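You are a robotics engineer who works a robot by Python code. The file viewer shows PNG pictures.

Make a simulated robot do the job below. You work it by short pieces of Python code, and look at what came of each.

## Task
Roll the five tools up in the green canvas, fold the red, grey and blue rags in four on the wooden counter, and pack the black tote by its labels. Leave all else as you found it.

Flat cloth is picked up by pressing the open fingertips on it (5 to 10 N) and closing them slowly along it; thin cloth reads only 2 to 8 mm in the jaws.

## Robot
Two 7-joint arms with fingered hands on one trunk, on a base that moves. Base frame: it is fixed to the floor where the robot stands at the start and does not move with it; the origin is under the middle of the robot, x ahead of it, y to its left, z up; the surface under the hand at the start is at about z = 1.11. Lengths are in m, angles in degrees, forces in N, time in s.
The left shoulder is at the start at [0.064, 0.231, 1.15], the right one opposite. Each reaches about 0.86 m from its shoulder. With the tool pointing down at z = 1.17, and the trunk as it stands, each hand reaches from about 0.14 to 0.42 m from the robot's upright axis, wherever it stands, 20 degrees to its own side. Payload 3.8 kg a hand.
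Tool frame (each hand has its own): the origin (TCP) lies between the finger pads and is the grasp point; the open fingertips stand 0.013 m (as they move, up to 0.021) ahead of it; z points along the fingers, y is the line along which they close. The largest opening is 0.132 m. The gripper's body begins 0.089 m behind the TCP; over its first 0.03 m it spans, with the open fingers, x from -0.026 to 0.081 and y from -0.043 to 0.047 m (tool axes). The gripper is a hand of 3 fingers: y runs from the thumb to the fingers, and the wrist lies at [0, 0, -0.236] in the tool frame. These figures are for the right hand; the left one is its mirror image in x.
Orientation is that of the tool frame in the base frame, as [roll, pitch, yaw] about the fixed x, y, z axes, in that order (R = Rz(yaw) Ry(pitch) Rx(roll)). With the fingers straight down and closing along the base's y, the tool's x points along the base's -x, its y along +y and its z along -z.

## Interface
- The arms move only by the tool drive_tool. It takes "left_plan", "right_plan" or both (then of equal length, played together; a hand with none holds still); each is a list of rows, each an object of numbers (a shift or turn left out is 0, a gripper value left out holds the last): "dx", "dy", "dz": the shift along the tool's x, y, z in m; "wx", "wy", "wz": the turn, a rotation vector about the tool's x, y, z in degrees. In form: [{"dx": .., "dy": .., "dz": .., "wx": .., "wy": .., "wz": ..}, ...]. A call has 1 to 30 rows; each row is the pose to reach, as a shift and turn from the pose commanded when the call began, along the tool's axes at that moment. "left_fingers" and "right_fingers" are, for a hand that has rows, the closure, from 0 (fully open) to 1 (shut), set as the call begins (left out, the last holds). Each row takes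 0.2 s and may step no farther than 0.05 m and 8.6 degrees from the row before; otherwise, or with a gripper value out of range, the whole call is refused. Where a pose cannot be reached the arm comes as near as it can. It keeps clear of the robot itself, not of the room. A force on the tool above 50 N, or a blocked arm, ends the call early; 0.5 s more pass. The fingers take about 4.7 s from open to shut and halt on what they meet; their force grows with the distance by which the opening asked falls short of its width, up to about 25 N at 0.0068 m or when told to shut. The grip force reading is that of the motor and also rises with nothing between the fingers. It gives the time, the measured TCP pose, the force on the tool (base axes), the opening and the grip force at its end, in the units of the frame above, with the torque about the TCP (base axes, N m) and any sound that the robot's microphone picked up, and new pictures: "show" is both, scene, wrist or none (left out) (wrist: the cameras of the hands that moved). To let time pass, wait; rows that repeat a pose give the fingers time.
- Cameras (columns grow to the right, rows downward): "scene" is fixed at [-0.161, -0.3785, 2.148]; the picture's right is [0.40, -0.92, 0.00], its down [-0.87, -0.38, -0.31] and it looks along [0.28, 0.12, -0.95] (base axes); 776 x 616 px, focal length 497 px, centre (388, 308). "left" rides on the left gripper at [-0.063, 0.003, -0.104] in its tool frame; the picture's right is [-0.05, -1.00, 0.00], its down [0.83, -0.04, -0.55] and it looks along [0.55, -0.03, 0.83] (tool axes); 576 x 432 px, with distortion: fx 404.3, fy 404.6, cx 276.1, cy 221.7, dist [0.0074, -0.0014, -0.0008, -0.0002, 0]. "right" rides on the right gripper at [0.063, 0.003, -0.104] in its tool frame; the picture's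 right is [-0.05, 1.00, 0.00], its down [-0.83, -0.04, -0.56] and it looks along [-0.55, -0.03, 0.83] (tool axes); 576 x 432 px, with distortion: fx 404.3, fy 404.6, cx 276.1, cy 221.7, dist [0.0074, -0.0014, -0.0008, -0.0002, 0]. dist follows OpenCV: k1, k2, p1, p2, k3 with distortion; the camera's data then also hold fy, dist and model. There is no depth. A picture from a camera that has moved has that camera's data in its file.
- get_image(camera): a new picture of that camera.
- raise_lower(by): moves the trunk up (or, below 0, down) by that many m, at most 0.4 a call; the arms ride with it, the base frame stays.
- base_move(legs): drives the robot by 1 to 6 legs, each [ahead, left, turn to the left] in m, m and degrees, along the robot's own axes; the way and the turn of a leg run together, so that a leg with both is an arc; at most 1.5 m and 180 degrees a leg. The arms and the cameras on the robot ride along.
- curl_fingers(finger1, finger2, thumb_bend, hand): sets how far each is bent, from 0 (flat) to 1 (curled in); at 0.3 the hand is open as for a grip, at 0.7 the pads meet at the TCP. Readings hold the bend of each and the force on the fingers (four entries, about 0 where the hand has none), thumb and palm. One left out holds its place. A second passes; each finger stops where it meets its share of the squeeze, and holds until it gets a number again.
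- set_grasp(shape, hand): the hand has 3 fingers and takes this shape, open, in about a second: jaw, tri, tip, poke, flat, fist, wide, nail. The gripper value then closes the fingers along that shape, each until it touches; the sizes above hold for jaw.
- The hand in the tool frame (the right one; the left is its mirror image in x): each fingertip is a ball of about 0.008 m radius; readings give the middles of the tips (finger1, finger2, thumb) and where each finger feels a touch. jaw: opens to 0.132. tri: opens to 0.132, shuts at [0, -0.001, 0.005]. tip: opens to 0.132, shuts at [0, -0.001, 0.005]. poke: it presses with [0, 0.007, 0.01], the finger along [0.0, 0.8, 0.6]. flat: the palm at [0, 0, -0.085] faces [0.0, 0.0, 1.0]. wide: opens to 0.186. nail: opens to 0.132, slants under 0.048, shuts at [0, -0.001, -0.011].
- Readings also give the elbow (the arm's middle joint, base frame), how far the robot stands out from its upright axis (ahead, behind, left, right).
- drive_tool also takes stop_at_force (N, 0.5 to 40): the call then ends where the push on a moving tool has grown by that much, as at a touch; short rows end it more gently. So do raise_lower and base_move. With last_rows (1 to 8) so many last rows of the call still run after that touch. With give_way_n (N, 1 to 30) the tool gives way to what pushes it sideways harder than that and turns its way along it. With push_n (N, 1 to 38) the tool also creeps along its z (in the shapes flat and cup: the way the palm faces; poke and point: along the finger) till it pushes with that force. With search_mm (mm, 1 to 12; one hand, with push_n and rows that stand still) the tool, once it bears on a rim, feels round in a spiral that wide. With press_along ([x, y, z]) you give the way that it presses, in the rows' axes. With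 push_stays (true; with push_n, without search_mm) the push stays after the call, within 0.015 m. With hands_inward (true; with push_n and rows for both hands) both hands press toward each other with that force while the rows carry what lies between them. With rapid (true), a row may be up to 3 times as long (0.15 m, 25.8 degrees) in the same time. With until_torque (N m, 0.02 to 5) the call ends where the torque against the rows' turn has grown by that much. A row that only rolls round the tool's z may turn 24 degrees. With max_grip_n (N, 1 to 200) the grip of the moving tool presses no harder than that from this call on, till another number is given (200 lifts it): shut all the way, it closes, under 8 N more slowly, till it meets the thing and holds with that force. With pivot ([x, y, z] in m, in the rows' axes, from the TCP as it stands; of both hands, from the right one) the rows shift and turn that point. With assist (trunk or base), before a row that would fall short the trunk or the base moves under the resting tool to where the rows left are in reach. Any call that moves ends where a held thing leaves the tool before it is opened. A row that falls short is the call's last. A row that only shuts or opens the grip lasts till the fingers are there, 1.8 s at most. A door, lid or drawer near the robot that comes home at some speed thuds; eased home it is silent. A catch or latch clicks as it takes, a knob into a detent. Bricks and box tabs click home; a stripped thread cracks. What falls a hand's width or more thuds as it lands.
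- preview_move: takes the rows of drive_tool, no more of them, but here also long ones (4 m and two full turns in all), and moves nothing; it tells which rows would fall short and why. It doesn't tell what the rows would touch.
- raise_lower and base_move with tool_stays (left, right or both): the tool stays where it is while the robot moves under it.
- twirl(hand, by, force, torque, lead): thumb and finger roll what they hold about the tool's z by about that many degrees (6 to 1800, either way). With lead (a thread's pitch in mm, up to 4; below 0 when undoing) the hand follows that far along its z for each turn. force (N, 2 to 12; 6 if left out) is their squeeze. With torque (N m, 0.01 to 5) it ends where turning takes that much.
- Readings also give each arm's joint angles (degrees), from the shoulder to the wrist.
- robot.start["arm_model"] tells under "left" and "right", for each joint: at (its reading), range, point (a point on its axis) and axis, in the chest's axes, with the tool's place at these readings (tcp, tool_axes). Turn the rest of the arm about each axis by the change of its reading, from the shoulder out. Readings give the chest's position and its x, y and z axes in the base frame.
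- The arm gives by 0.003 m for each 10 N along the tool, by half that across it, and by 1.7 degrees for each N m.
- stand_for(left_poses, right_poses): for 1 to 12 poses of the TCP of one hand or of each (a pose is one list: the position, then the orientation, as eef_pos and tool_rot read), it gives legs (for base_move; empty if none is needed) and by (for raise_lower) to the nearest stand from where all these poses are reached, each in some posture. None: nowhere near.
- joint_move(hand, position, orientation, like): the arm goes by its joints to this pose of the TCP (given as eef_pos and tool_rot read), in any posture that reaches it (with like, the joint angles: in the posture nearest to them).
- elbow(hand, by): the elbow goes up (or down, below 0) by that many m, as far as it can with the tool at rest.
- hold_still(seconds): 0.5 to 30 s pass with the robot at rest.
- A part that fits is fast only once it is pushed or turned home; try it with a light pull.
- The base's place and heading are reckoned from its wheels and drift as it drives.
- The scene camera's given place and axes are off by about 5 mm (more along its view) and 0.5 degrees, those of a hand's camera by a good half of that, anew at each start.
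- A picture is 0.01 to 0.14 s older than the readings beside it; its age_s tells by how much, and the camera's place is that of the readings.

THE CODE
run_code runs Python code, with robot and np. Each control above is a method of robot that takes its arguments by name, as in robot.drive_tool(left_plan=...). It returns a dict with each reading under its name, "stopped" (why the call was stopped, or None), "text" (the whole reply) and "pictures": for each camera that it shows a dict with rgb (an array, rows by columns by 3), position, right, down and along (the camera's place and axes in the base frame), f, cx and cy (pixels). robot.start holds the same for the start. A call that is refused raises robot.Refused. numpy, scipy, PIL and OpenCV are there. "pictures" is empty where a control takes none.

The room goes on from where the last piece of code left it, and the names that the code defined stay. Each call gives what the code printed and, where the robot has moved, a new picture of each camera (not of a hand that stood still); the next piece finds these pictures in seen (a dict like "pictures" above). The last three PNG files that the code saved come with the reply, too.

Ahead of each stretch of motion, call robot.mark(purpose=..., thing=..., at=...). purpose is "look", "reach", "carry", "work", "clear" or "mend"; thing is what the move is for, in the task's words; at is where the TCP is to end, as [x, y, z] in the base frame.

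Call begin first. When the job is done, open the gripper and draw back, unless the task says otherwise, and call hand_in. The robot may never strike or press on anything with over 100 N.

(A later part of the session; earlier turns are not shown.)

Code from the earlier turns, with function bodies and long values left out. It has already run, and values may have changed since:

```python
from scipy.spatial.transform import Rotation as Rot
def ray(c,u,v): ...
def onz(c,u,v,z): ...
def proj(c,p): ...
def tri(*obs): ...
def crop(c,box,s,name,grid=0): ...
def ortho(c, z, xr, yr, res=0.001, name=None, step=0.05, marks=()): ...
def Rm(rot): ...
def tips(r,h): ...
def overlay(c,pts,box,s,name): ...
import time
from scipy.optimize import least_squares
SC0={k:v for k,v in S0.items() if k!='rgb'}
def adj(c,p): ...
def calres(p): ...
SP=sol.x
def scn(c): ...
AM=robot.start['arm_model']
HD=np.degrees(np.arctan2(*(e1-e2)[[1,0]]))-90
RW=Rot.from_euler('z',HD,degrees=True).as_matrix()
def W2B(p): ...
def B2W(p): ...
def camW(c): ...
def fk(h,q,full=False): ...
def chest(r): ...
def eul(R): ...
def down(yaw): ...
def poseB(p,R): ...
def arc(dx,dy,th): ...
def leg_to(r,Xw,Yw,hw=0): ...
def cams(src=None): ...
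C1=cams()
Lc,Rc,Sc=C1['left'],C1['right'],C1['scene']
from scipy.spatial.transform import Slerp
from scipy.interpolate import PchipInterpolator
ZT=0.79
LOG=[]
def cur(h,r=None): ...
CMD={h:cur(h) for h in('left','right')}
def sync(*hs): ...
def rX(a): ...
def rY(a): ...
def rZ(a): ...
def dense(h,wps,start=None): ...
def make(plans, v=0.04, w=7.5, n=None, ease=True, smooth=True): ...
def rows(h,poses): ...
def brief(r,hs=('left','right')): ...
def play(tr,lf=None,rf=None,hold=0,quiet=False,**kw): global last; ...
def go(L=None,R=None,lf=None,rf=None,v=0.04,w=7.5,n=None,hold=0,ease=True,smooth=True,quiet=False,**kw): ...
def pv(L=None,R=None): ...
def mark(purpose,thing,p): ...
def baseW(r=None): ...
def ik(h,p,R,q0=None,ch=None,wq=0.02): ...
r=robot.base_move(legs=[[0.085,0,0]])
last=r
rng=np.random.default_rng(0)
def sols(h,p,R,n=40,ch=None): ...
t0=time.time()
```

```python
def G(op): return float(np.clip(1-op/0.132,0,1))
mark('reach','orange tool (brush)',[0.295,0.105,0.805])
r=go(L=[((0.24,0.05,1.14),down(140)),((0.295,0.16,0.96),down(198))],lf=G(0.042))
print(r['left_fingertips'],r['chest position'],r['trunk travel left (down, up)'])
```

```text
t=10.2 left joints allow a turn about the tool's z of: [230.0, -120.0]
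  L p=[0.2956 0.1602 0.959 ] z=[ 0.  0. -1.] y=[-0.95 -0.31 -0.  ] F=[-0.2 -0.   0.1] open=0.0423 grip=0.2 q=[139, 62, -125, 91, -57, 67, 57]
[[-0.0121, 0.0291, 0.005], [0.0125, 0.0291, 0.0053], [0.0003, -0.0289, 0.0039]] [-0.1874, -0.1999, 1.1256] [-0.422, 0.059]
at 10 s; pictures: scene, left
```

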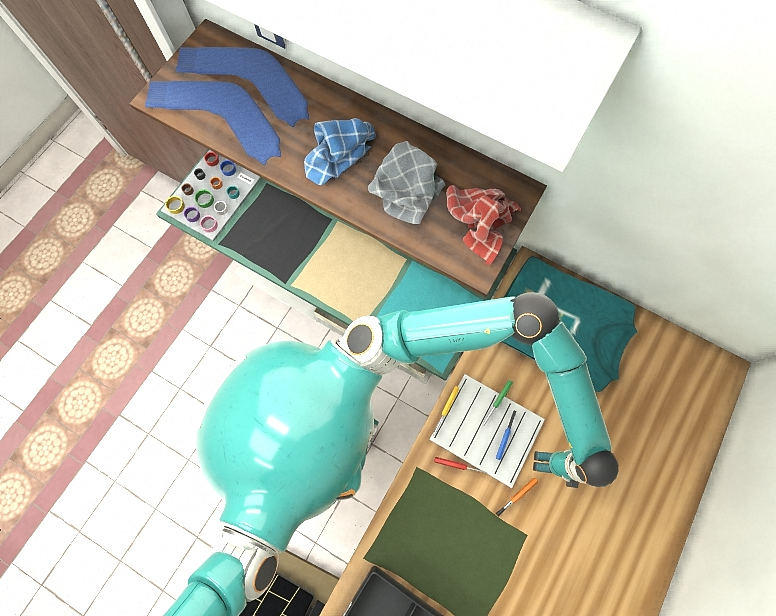

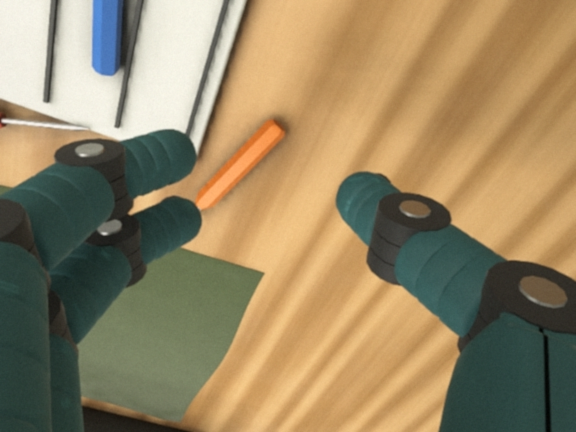

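```python
C2=cams()
a=ortho(C2['left'],ZT+0.002,(0.0,0.42),(-0.28,0.36),0.0006,'a.png',0.05)
b=ortho(C2['scene'],ZT+0.002,(0.0,0.42),(-0.28,0.36),0.0006,'b.png',0.05)
crop(C2['scene'],(400,360,640,560),6,'c.png',10)
print(tips(last,'left'),proj(C2['scene'],B2W(tips(last,'left'))))
```

```text
[[-0.0196 -0.7115  0.954 ]
 [-0.0437 -0.7163  0.9536]
 [-0.0204 -0.7708  0.9551]] [[539.5467 462.9389]
 [538.2258 473.9781]
 [564.3521 474.0481]]
at 10 s; pictures: a.png, b.png, c.png
```

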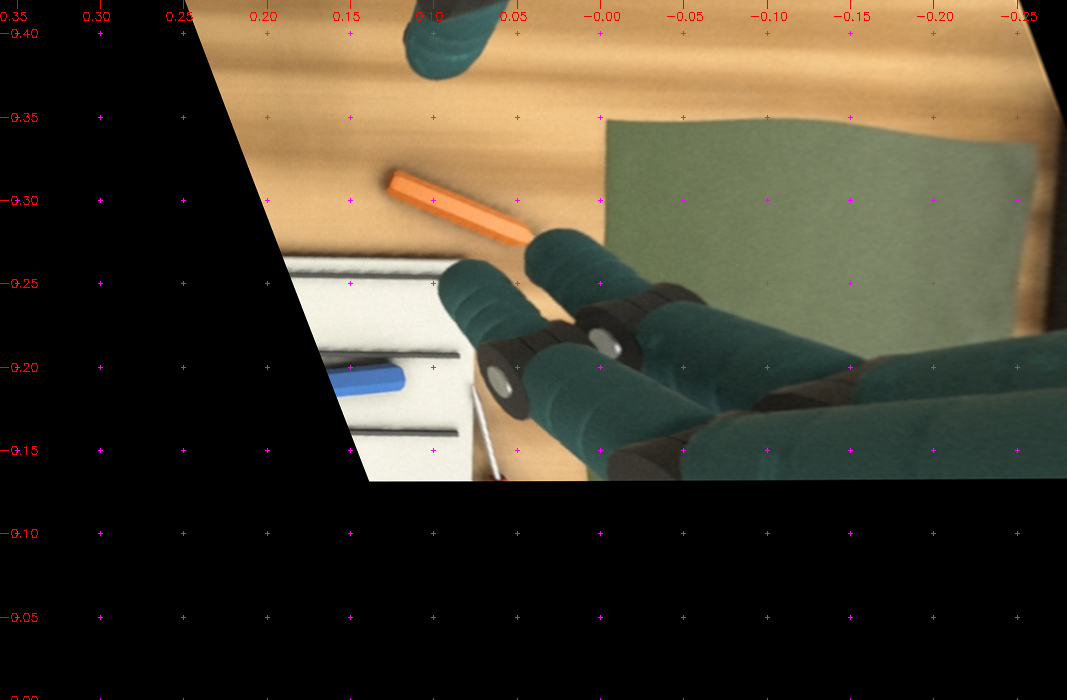

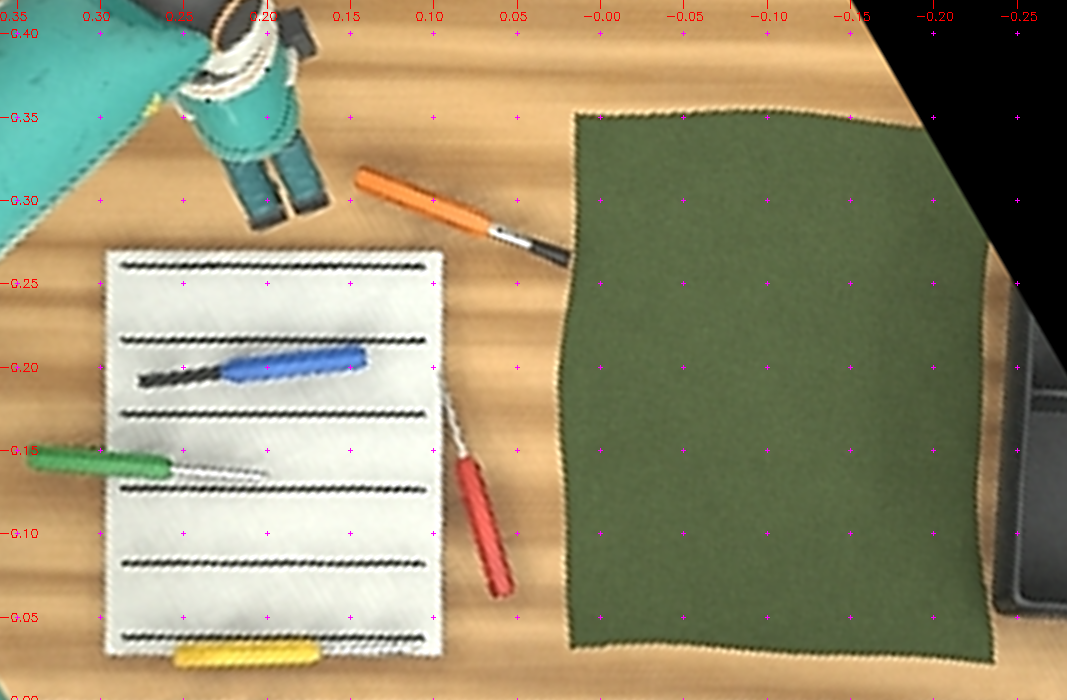

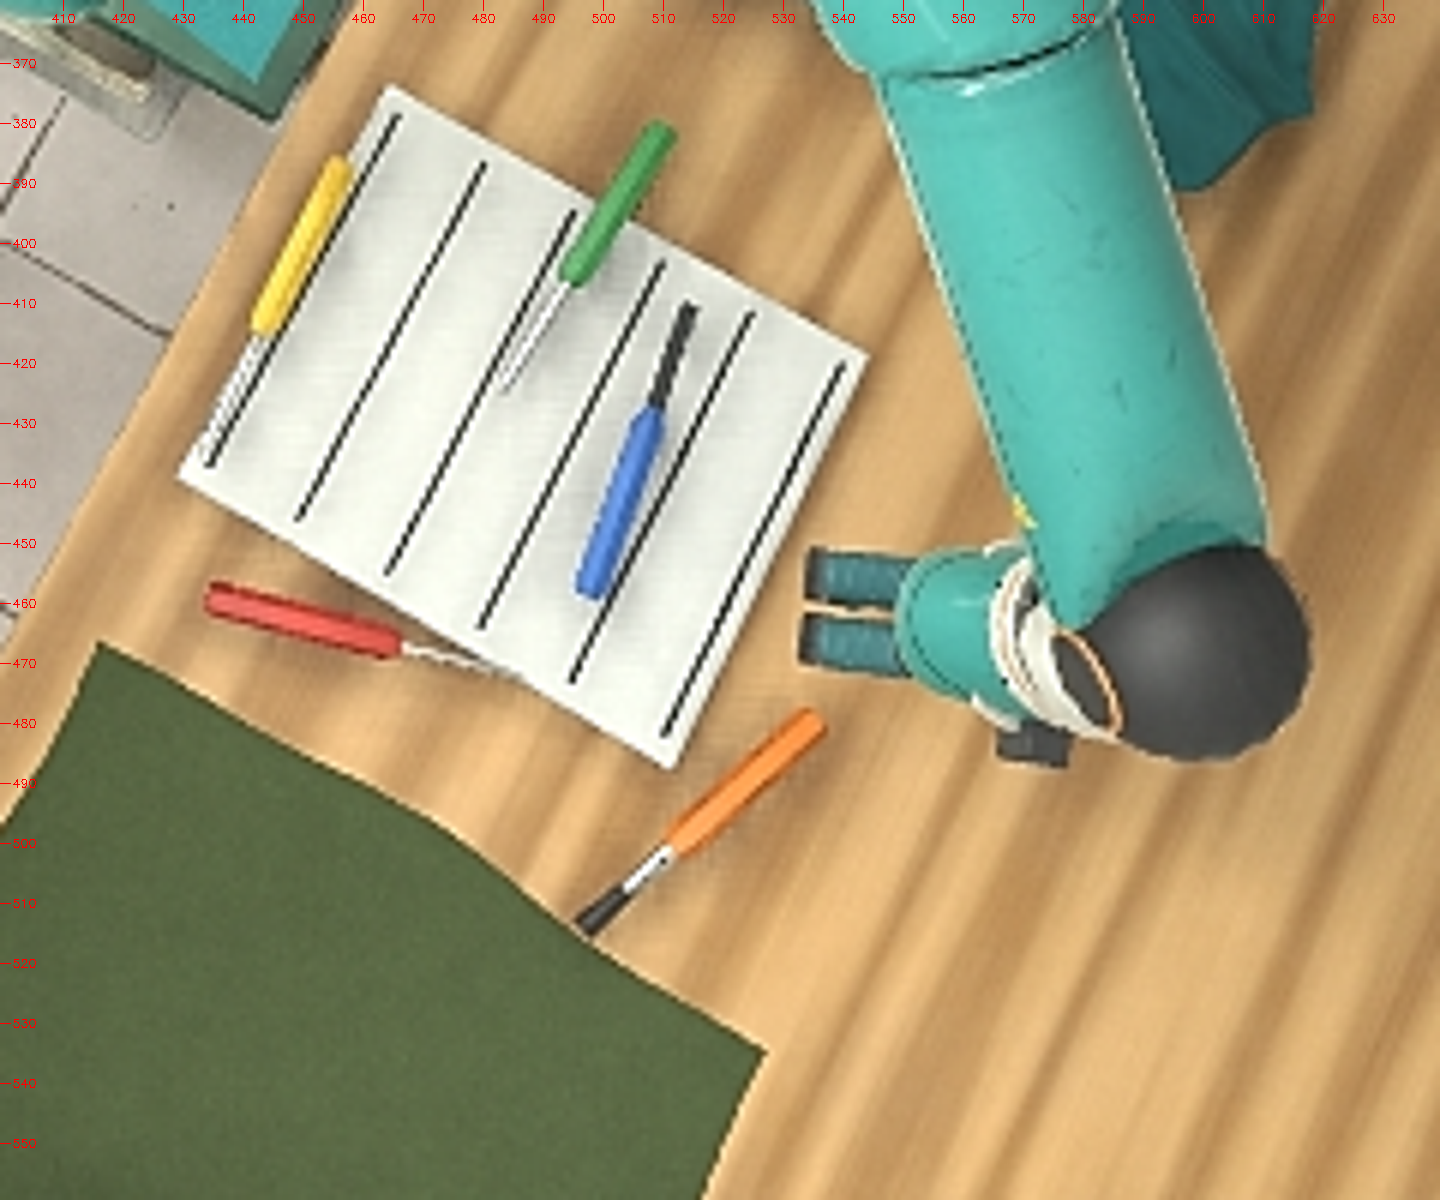

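```python
mark('reach','orange tool (brush)',[0.293,0.080,0.805])
r=go(L=[((0.293,0.088,0.87),down(163)),((0.293,0.080,0.822),down(158))],lf=G(0.033))
r=go(L=[(0.293,0.080,0.792)],v=0.004,ease=False,stop_at_force=2.5)
print(r['left_fingertips'],r['left_finger forces'])
```

```text
t=12.2 left joints allow a turn about the tool's z of: [200.0, -160.0]
  L p=[0.2932 0.0793 0.8217] z=[-0. -0. -1.] y=[-0.93  0.38 -0.  ] F=[-0.1  0.1  0.4] open=0.0325 grip=0.0 q=[123, 48, -120, 88, -66, 54, 30]
t=13.3 STOPPED: stopped in row 3 (left hand): the force on the tool changed by as much as was asked; the commanded pose now lies on the row's line, as far along as the tool got left joints allow a turn about the tool's z of: [200.0, -160.0] | stopped in row 3 (left hand): the force on the tool changed by as much as was asked; the commanded pose now lies on the row's line, as far along as the tool got
  L p=[0.2935 0.0784 0.8172] z=[-0. -0. -1.] y=[-0.93  0.37  0.  ] F=[ 0.9 -0.3  0.9] open=0.0325 grip=0.0 q=[122, 48, -120, 88, -66, 54, 31]
[[-0.0126, 0.0241, 0.0048], [0.0123, 0.0223, 0.0049], [-0.0004, -0.0262, 0.0038]] [0.0, 1.3, 0.1, 0.0, 0.0, 0.0]
at 14 s; pictures: scene, left
```

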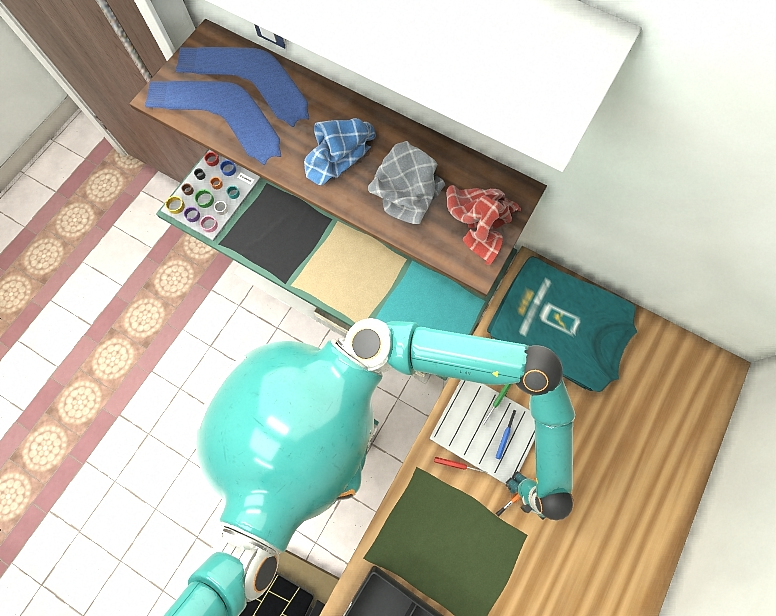

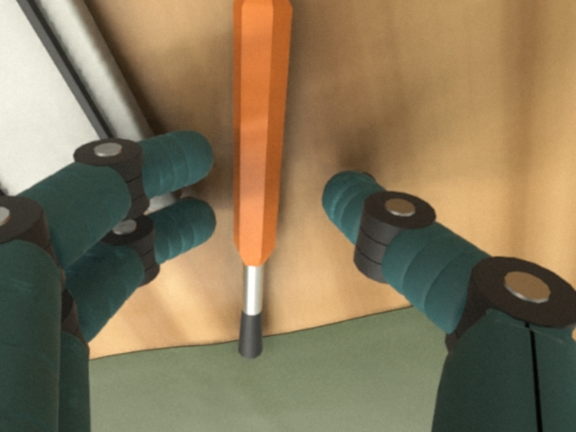

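```python
C3=cams()
crop(C3['left'],(0,0,576,432),2.4,'a.png',20)
crop(C2['left'],(0,0,330,300),4,'b.png',20)
crop(C1['left'],(0,0,200,120),6,'c.png',10)
```

```text
at 14 s; pictures: a.png, b.png, c.png
```

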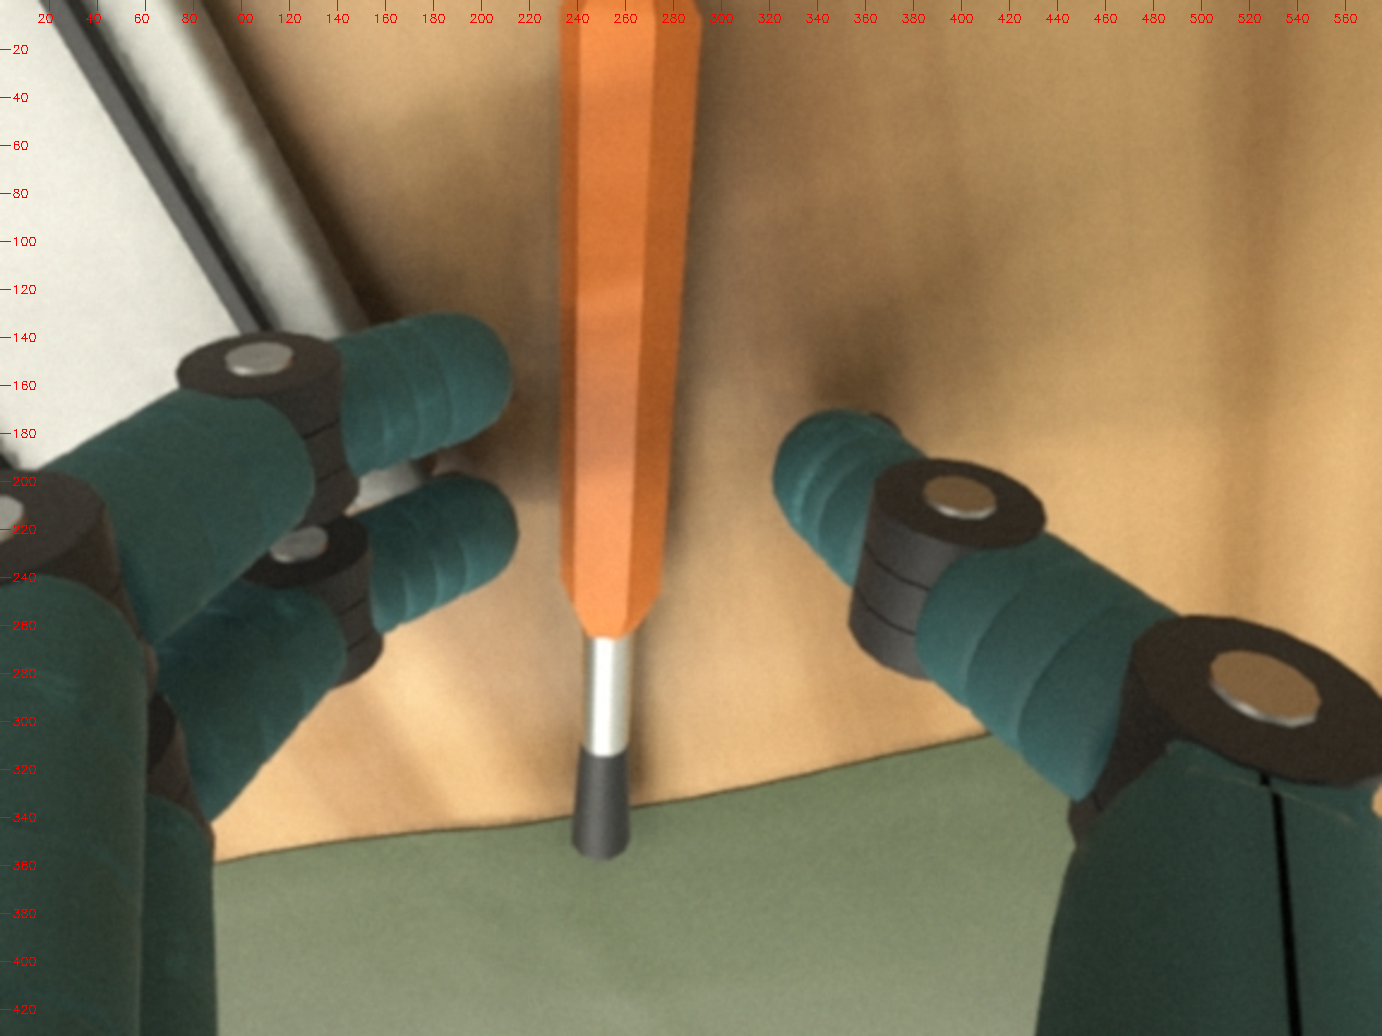

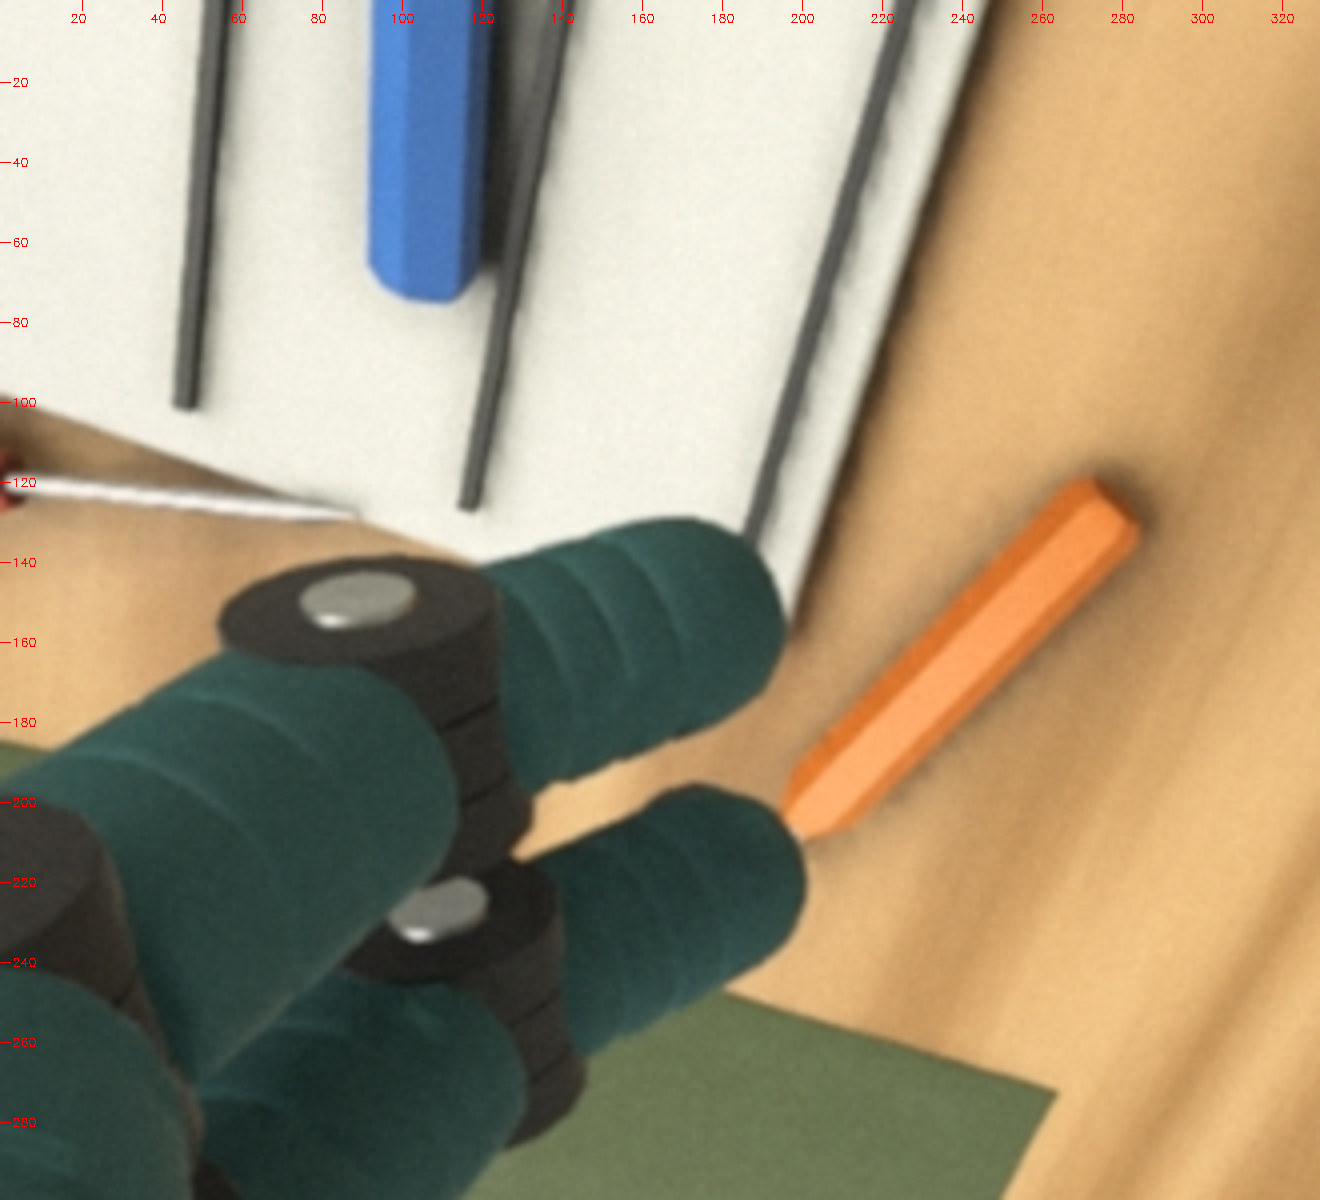

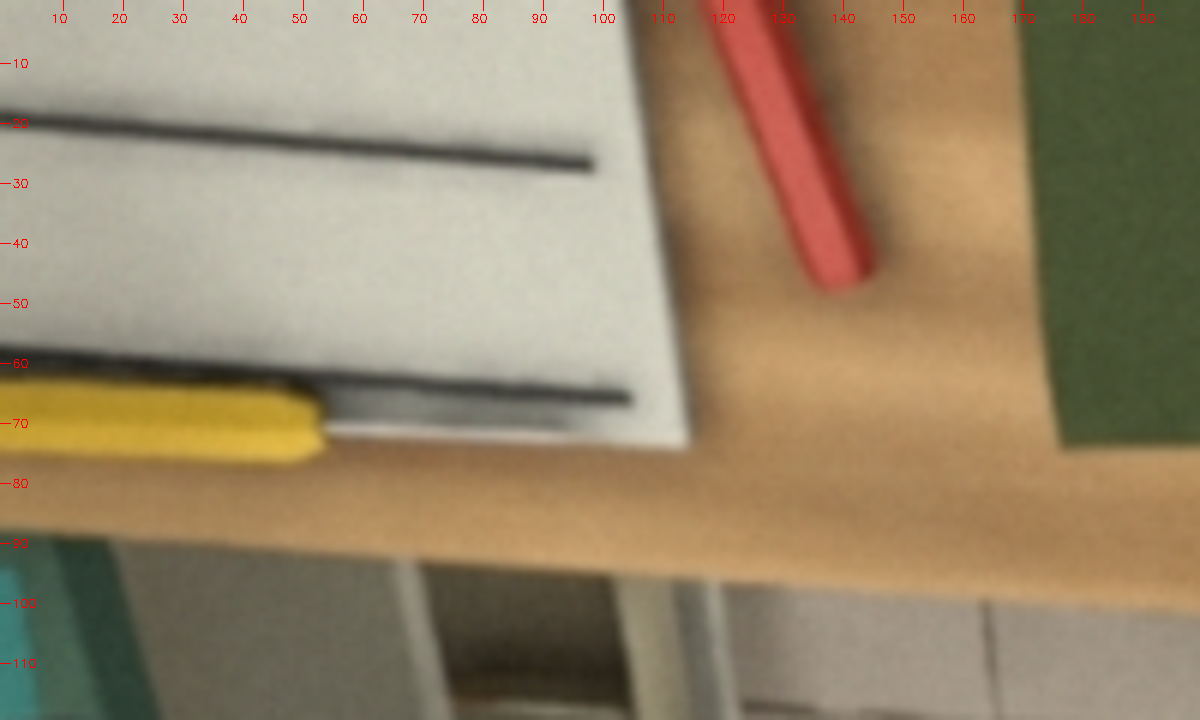

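```python
A,B=C2['left'],C3['left']
print('handle front',tri((A,200,210),(B,252,265)))
print('board corner',tri((A,197,158),(B,178,197)))
for z in (0.79,0.795,0.80,0.805,0.81,0.815):
    print(z,'rib',onz(A,224,0,z)[:2],onz(A,187,132,z)[:2],'|',onz(B,24,0,z)[:2],onz(B,104,136,z)[:2],' canvas',onz(A,180,247.5,z)[:2],onz(A,263.5,272.5,z)[:2],'|',onz(B,410,306,z)[:2],onz(B,300,329,z)[:2])
for z in (0.797,0.802,0.807,0.812):
    print(z,np.linalg.norm(onz(B,233,140,z)-onz(B,283,140,z)),np.linalg.norm(onz(A,230,156,z)-onz(A,245,170,z)),onz(B,258,140,z),onz(B,255,240,z),onz(A,278,125,z),onz(A,205,200,z))
```

```text
handle front (array([0.278 , 0.0565, 0.8158]), [0.0012524380585033682, 0.0012524380585033235])
board corner (array([0.2656, 0.0908, 0.8132]), [0.0016098637615735705, 0.0016098637615735666])
0.79 rib [0.2541 0.1856] [0.2534 0.0978] | [0.2427 0.1509] [0.2416 0.1082]  canvas [ 0.2728 -0.0044] [ 0.3484 -0.0055] | [ 0.3283 -0.008 ] [ 0.2764 -0.0064]
0.795 rib [0.2544 0.1862] [0.2538 0.1   ] | [0.2454 0.1504] [0.2444 0.1094]  canvas [ 0.2728 -0.0004] [ 0.347  -0.0014] | [ 0.3278 -0.0024] [ 0.2779 -0.0008]
0.8 rib [0.2548 0.1869] [0.2541 0.1022] | [0.2482 0.15  ] [0.2472 0.1106]  canvas [0.2728 0.0037] [0.3457 0.0027] | [0.3272 0.0032] [0.2793 0.0047]
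0.805 rib [0.2551 0.1875] [0.2545 0.1044] | [0.2509 0.1496] [0.25   0.1117]  canvas [0.2728 0.0078] [0.3443 0.0068] | [0.3267 0.0088] [0.2808 0.0103]
0.81 rib [0.2555 0.1881] [0.2548 0.1066] | [0.2536 0.1491] [0.2527 0.1129]  canvas [0.2728 0.0119] [0.3429 0.0109] | [0.3262 0.0144] [0.2822 0.0158]
0.815 rib [0.2558 0.1887] [0.2552 0.1089] | [0.2564 0.1487] [0.2555 0.1141]  canvas [0.2728 0.016 ] [0.3415 0.015 ] | [0.3257 0.02  ] [0.2837 0.0214]
0.797 0.01629585878908045 0.0150719635069649 [0.2922 0.0924 0.797 ] [0.2769 0.0548 0.797 ] [0.3106 0.1279 0.797 ] [0.2799 0.0527 0.797 ]
0.802 0.015639825826557076 0.014788975082125141 [0.2931 0.0943 0.802 ] [0.2784 0.0582 0.802 ] [0.3099 0.1296 0.802 ] [0.2798 0.0558 0.802 ]
0.807 0.014983792864033691 0.014505986657285422 [0.294  0.0962 0.807 ] [0.2799 0.0616 0.807 ] [0.3092 0.1313 0.807 ] [0.2797 0.0589 0.807 ]
0.812 0.014327759901510318 0.01422299823244561 [0.2949 0.098  0.812 ] [0.2814 0.065  0.812 ] [0.3085 0.133  0.812 ] [0.2795 0.0621 0.812 ]
at 14 s; pictures: none, as the robot has not moved
```

```python
ZT=0.801
p,R=cur('left')
r=go(L=[(p+[-0.001,0,0.0003],down(158))],lf=1.0,n=1,hold=2,max_grip_n=8)
print(r['left_finger forces'],r['left_fingertips'])
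```

```text
t=17.5 left joints allow a turn about the tool's z of: [200.0, -160.0]
  L p=[0.2922 0.0796 0.8175] z=[-0. -0. -1.] y=[-0.93  0.37 -0.  ] F=[0.2 0.1 0.4] open=0.0118 grip=0.0 q=[122, 48, -120, 88, -67, 54, 31]
[0.0, 0.2, 0.0, 0.1, 0.2, 0.1] [[-0.0122, 0.0164, 0.0052], [0.0123, 0.014, 0.0048], [0.0006, -0.0139, 0.0041]]
at 17 s; pictures: scene, left
```

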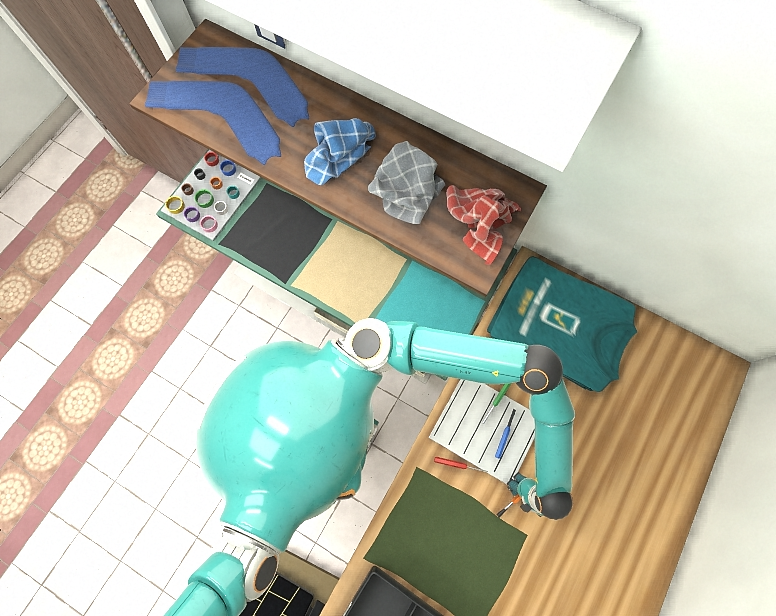

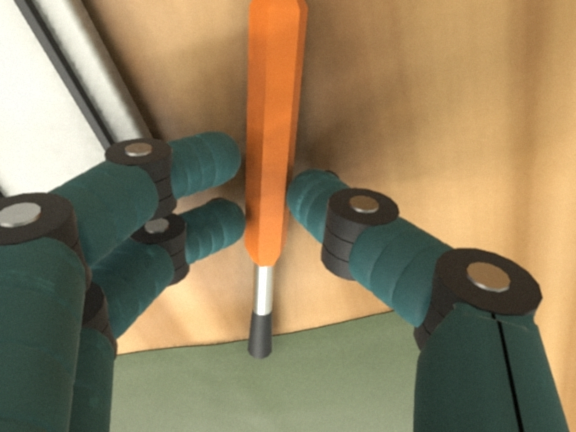

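```python
r=go(L=[None],lf=1.0,n=1,hold=2)
print(r['left_finger forces'],r['left_fingertips'])
```

```text
t=18.4 left joints allow a turn about the tool's z of: [200.0, -160.0]
  L p=[0.2921 0.0796 0.818 ] z=[-0. -0. -1.] y=[-0.93  0.38 -0.  ] F=[-0.1  0.4  2. ] open=0.0067 grip=5.3 q=[122, 48, -120, 88, -67, 54, 31]
[1.8, 3.5, 0.0, 0.1, 5.1, 0.0] [[-0.0118, 0.0134, 0.0055], [0.0121, 0.0132, 0.0057], [-0.0002, -0.0115, 0.0042]]
at 18 s; pictures: scene, left
```

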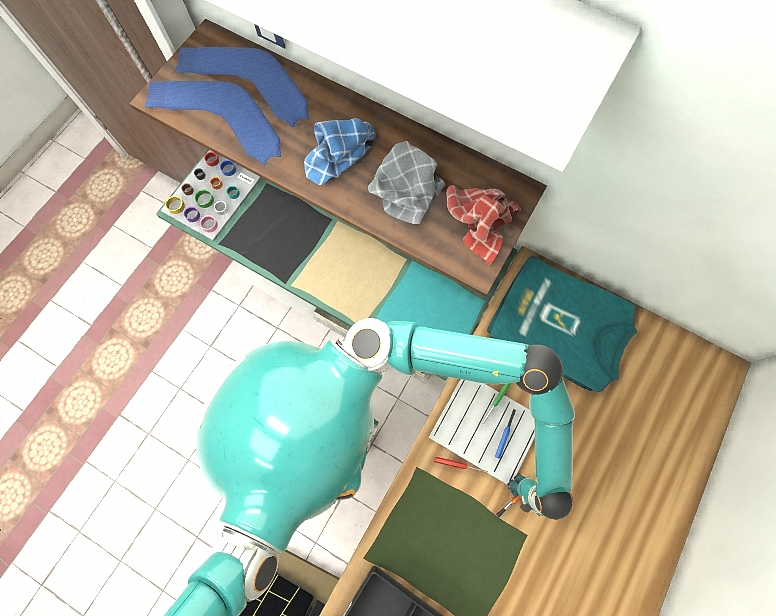

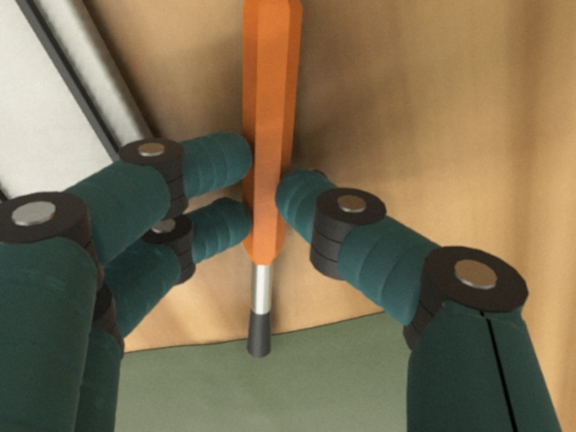

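```python
mark('reach','orange tool (brush)',[0.292,0.080,0.812])
r=go(L=[None],lf=G(0.021),n=1,quiet=True)
p,R=cur('left')
r=go(L=[(p[0],p[1],0.800)],v=0.003,ease=False,stop_at_force=2.5)
print(r['left_finger forces'],r['left_fingertips'])
```

```text
t=20.8 STOPPED: stopped in row 3 (left hand): the force on the tool changed by as much as was asked; the commanded pose now lies on the row's line, as far along as the tool got left joints allow a turn about the tool's z of: [200.0, -160.0] | stopped in row 3 (left hand): the force on the tool changed by as much as was asked; the commanded pose now lies on the row's line, as far along as the tool got
  L p=[0.2923 0.0793 0.8131] z=[-0. -0. -1.] y=[-0.93  0.38 -0.  ] F=[0.1 0.  0.7] open=0.0213 grip=0.0 q=[122, 48, -120, 88, -67, 54, 31]
[0.0, 0.0, 0.1, 0.0, 0.5, 0.1] [[-0.0117, 0.0181, 0.0052], [0.012, 0.017, 0.0051], [-0.0002, -0.0201, 0.0033]]
at 21 s; pictures: scene, left
```

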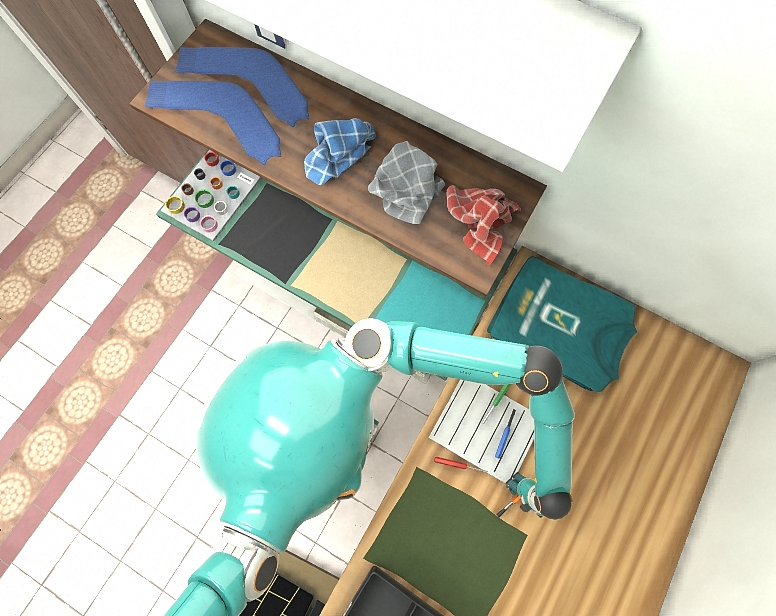

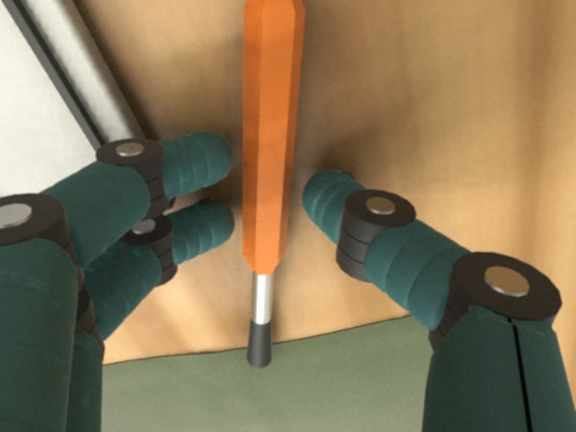

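```python
ZT=0.800; ZG=0.813
r=go(L=[None],lf=1.0,n=1,hold=3,max_grip_n=10)
print(r['left_finger forces'],r['left_fingertips'])
if r['left_finger_force']>4:
    mark('carry','orange tool (brush)',[0.28,-0.07,0.816])
    p,R=cur('left')
    r=go(L=[p+[0,0,0.012],(p+[-0.005,-0.04,0.05],down(165))],v=0.015)
    print(r['left_finger forces'])
```

```text
t=22.6 left joints allow a turn about the tool's z of: [200.0, -160.0]
  L p=[0.2923 0.0794 0.8129] z=[-0. -0. -1.] y=[-0.93  0.37  0.  ] F=[-0.   0.2  0.3] open=0.0120 grip=10.1 q=[122, 48, -120, 88, -67, 54, 31]
[4.4, 4.0, 0.0, 0.0, 8.6, 0.1] [[-0.0127, 0.014, 0.0051], [0.0123, 0.0139, 0.0049], [0.0, -0.0127, 0.0033]]
t=24.2 left joints allow a turn about the tool's z of: [220.0, -150.0]
  L p=[0.2868 0.0401 0.8629] z=[-0.  0. -1.] y=[-0.97  0.26  0.  ] F=[-0.   0.1 -0.1] open=0.0120 grip=10.8 q=[128, 45, -118, 89, -64, 58, 41]
[4.5, 4.1, 0.0, 0.0, 8.6, 0.0]
at 24 s; pictures: scene, left
```

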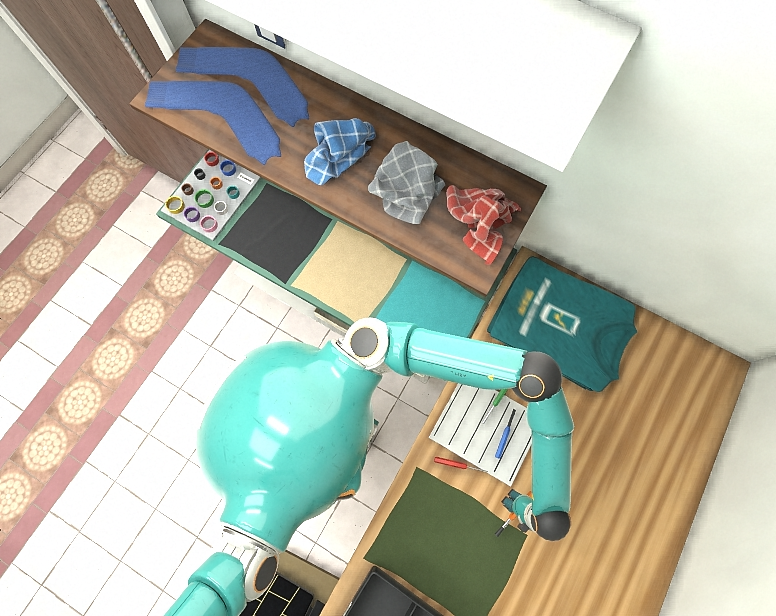

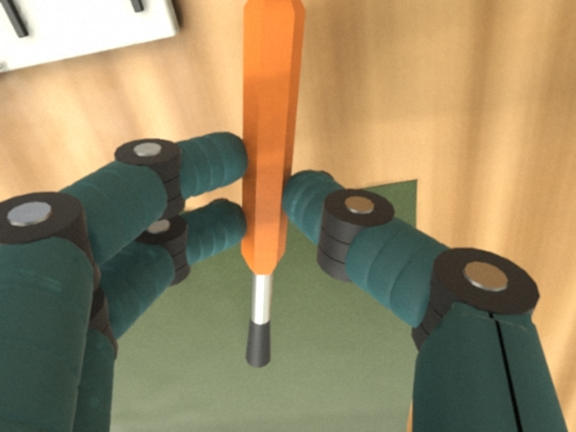

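```python
C4=cams()
def drift(c,d):
    c=dict(c); R=rZ(d[2]); c['position']=R@c['position']+[d[0],d[1],0]
    for k in('right','down','along'): c[k]=R@c[k]
    return c
obs=[(onz(C2['left'],263.5,272.5,0.802),(527,534.5),1),(onz(C4['left'],417,180,0.802),(527,534.5),1),
 (onz(C2['left'],46,101.5,0.809),(479.7,464.3),1),(onz(C2['left'],116.5,127,0.809),(494.7,473.3),1),
 (onz(C2['left'],278,125,0.809),(535,479),1),
 (onz(C1['left'],175.5,74,0.802),(415.7,466.5),2),(onz(C1['left'],370.5,95,0.802),(362.5,558),2),(onz(C1['right'],398.5,61.5,0.802),(362.5,558),2),(onz(C1['left'],114,74,0.806),(429,438.7),2)]
for o in obs: print(o[0])
def res2(p):
    c=drift(camW(adj(SC0,p[:6])),p[6:]); r=list(calres(p[:6]))
    for X,uv,s in obs: r+=list((proj(c,X)-uv)/s)
    return np.r_[r,p[6:8]/0.03,p[8]/2]
so=least_squares(res2,np.r_[SP,0.001,0.001,0.01]); print(so.x,np.round(so.fun[-21:],1))
SP=so.x[:6]; DR=so.x[6:]
def cams(src=None):
    src=src or seen; o={}
    for k,c in src.items(): o[k]=drift(camW(scn(c)),DR) if k=='scene' else camW(c)
    return o
Sc=cams()['scene']
T={'yellow':[(456,386),(443,414.5),(433,435)],'green':[(510,380.5),(494.5,406),(483,424.5)],'blue':[(497.5,458.5),(508,427.5),(514.5,410)],'red':[(434,458.7),(466,467),(487,471.5)]}
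for k,v in T.items():
    q=np.array([onz(Sc,*uv,0.807 if k=='red' else 0.813) for uv in v]); d=q[1]-q[0]; print(k,q.round(4).tolist(),np.degrees(np.arctan2(d[1],d[0])))
print('canvas',[onz(Sc,*uv,0.802).round(3) for uv in [(415.7,466.5),(362.5,558),(527,534.5)]],onz(C2['left'],184,420,0.802))
print('edge',onz(Sc,522,246,0.80),onz(Sc,321.5,615,0.80))
```

```text
[0.3451 0.0044 0.802 ]
[0.3453 0.003  0.802 ]
[0.1674 0.0941 0.809 ]
[0.2111 0.0931 0.809 ]
[0.3089 0.132  0.809 ]
[0.0343 0.0108 0.802 ]
[ 0.0218 -0.2416  0.802 ]
[ 0.0203 -0.2475  0.802 ]
[0.0308 0.0872 0.806 ]
[-0.0008 -0.0062 -0.0036 -0.5549  0.3227 -0.4532  0.     -0.01   -0.2847] [-0.5 -0.4 -0.6  0.1 -0.5 -0.4 -0.3 -0.1  0.6  0.3  1.2 -0.   0.7 -0.1 -0.2  0.9  1.   0.2  0.  -0.3 -0.1]
yellow [[0.0232, 0.2413, 0.813], [0.028, 0.1576, 0.813], [0.0299, 0.0983, 0.813]] -86.68115549360462
green [[0.1425, 0.3268, 0.813], [0.1361, 0.2451, 0.813], [0.1311, 0.187, 0.813]] -94.45755075816366
blue [[0.2016, 0.1291, 0.813], [0.1913, 0.2127, 0.813], [0.1867, 0.262, 0.813]] 96.97715825654284
red [[0.0606, 0.0479, 0.807], [0.1415, 0.0707, 0.807], [0.1933, 0.0877, 0.807]] 15.770859840127496
canvas [array([0.029, 0.008, 0.802]), array([ 0.019, -0.244,  0.802]), array([0.347, 0.004, 0.802])] [ 0.3357 -0.2374  0.802 ]
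edge [0.0025 0.7088 0.8   ] [-0.003  -0.3977  0.8   ]
at 24 s; pictures: none, as the robot has not moved
```

```python
XP=0.212; YC=-0.118
mark('carry','orange tool (brush)',[XP,-0.096,0.8165])
r=go(L=[((0.235,-0.07,0.855),down(177)),((XP,-0.096,0.830),down(179)),((XP,-0.096,0.8165),down(179))],v=0.03)
mark('clear','orange tool (brush)',[XP,-0.096,0.86])
r=go(L=[None],lf=G(0.028),n=1,quiet=True)
mark('reach','blue tool',[0.1955,0.178,0.82])
r=go(L=[((XP,-0.094,0.85),down(179)),((0.20,0.06,0.885),down(184)),((0.1955,0.178,0.865),down(187))],lf=G(0.03))
```

```text
t=26.2 left joints allow a turn about the tool's z of: [250.0, -130.0]
  L p=[ 0.2116 -0.0957  0.8163] z=[ 0.  0. -1.] y=[-1.    0.02 -0.  ] F=[-0.1  0.1  0.1] open=0.0105 grip=10.3 q=[130, 25, -119, 90, -63, 50, 75]
t=29.9 left joints allow a turn about the tool's z of: [240.0, -110.0]
  L p=[0.1948 0.1788 0.8648] z=[ 0. -0. -1.] y=[-0.99 -0.12  0.  ] F=[ 0.  -0.2  0.2] open=0.0290 grip=0.0 q=[130, 74, -124, 117, -78, 56, 65]
at 30 s; pictures: scene, left
```

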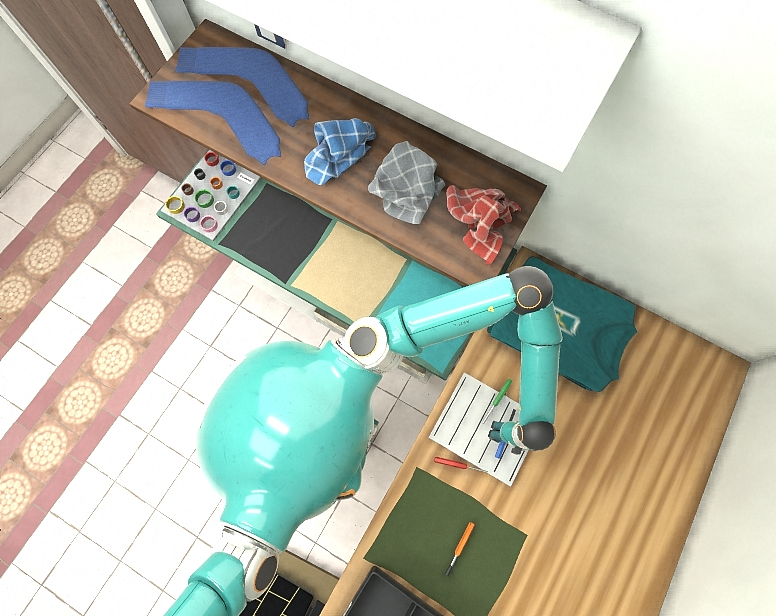

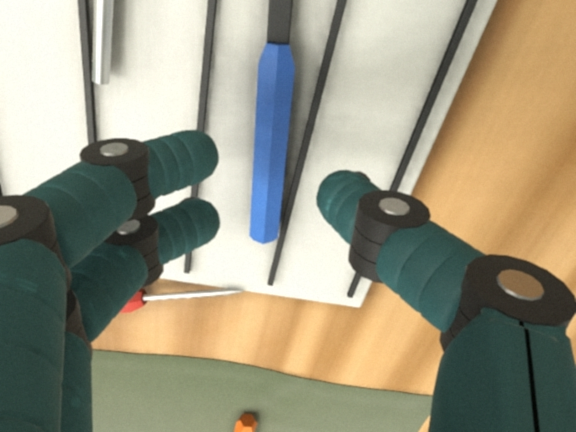

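```python
C5=cams();B=C5['left'];A=C2['left']
crop(B,(100,0,420,320),3.5,'a.png',20)
print('rib',tri((A,116.5,127.5),(B,270.5,284)),tri((A,46,101.5),(B,187,272.5)))
print('corner',tri((C4['left'],175,36),(B,360,307)))
print('blue end',tri((A,106,74),(B,263.5,242)))
for z in(0.81,0.814): print(onz(B,264.5,225,z),onz(B,276,62,z),onz(B,250,225,z),onz(B,279,225,z))
print('red',onz(B,143,298,0.807),onz(B,243,291,0.807))
```

```text
rib (array([0.2086, 0.0879, 0.8   ]), [0.0005148024209364918, 0.0005148024209365686]) (array([0.1625, 0.0888, 0.7998]), [0.001139726566480428, 0.0011397265664803281])
corner (array([0.2594, 0.0846, 0.8069]), [0.0005783382443369783, 0.0005783382443369404])
blue end (array([0.1996, 0.124 , 0.8098]), [0.0010564052295177267, 0.0010564052295177313])
[0.1978 0.1332 0.81  ] [0.1906 0.2068 0.81  ] [0.191 0.132 0.81 ] [0.2046 0.1344 0.81  ]
[0.1975 0.1359 0.814 ] [0.1904 0.2076 0.814 ] [0.1909 0.1348 0.814 ] [0.2041 0.1371 0.814 ]
red [0.1397 0.0715 0.807 ] [0.1934 0.0861 0.807 ]
at 30 s; pictures: a.png
```

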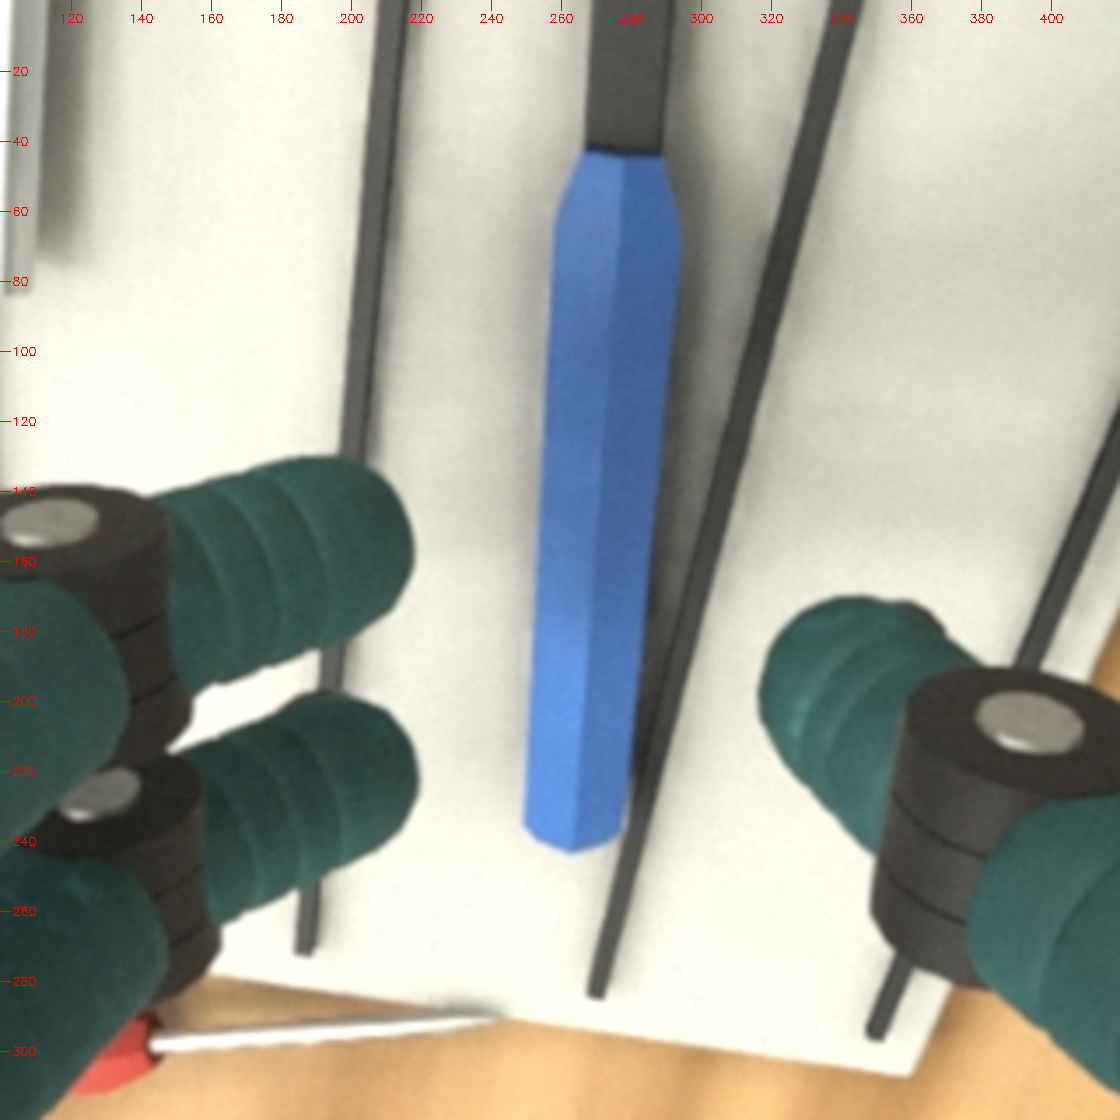

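```python
def touch(h,dz=0.02,f=2.5,v=0.003):
    p,R=CMD[h]; kw={('L' if h=='left' else 'R'):[p-[0,0,dz]]}
    r=go(**kw,v=v,ease=False,stop_at_force=f,quiet=True) if False else play(make({h:[p-[0,0,dz]]},v=v,ease=False),stop_at_force=f,quiet=True)
    return r
_brief=brief
def brief(r,hs=('left','right')):
    s='t=%.1f '%r['time_s']
    if r.get('stopped'): s+='STOPPED: %s '%r['stopped'][:110]
    known=('time_s','left_','right_','trunk','robot x','stands out','chest','left joints allow','right joints allow','stopped in row')
    s+=' | '.join(l for l in r['text'].split('\n') if l.strip() and not l.startswith(known))
    for h in hs:
        p,R=cur(h,r); F=np.array(r[h+'_wrist_force'])@RW
        s+='\n  %s p=%s z=%s y=%s F=%s open=%.4f grip=%.1f ff=%s q=%s'%(h[0].upper(),np.round(p,4),np.round(R[:,2],2),np.round(R[:,1],2),np.round(F,1),r[h+'_opening'],r[h+'_finger_force'],r[h+'_finger forces'][:5],[int(round(x)) for x in r[h+'_joint angles']])
    print(s)
r=go(L=[((0.191,0.187,0.826),down(186))],lf=G(0.025),v=0.02,quiet=True)
r=touch('left')
```

```text
t=32.3 STOPPED: stopped in row 3 (left hand): the force on the tool changed by as much as was asked; the commanded pose now li 
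  L p=[0.1908 0.1876 0.8227] z=[ 0. -0. -1.] y=[-0.99 -0.1   0.  ] F=[0.2 0.1 0.4] open=0.0248 grip=0.2 ff=[0.2, 0.1, 0.0, 0.0, 0.0] q=[124, 73, -125, 116, -83, 52, 66]
at 32 s; pictures: scene, left
```

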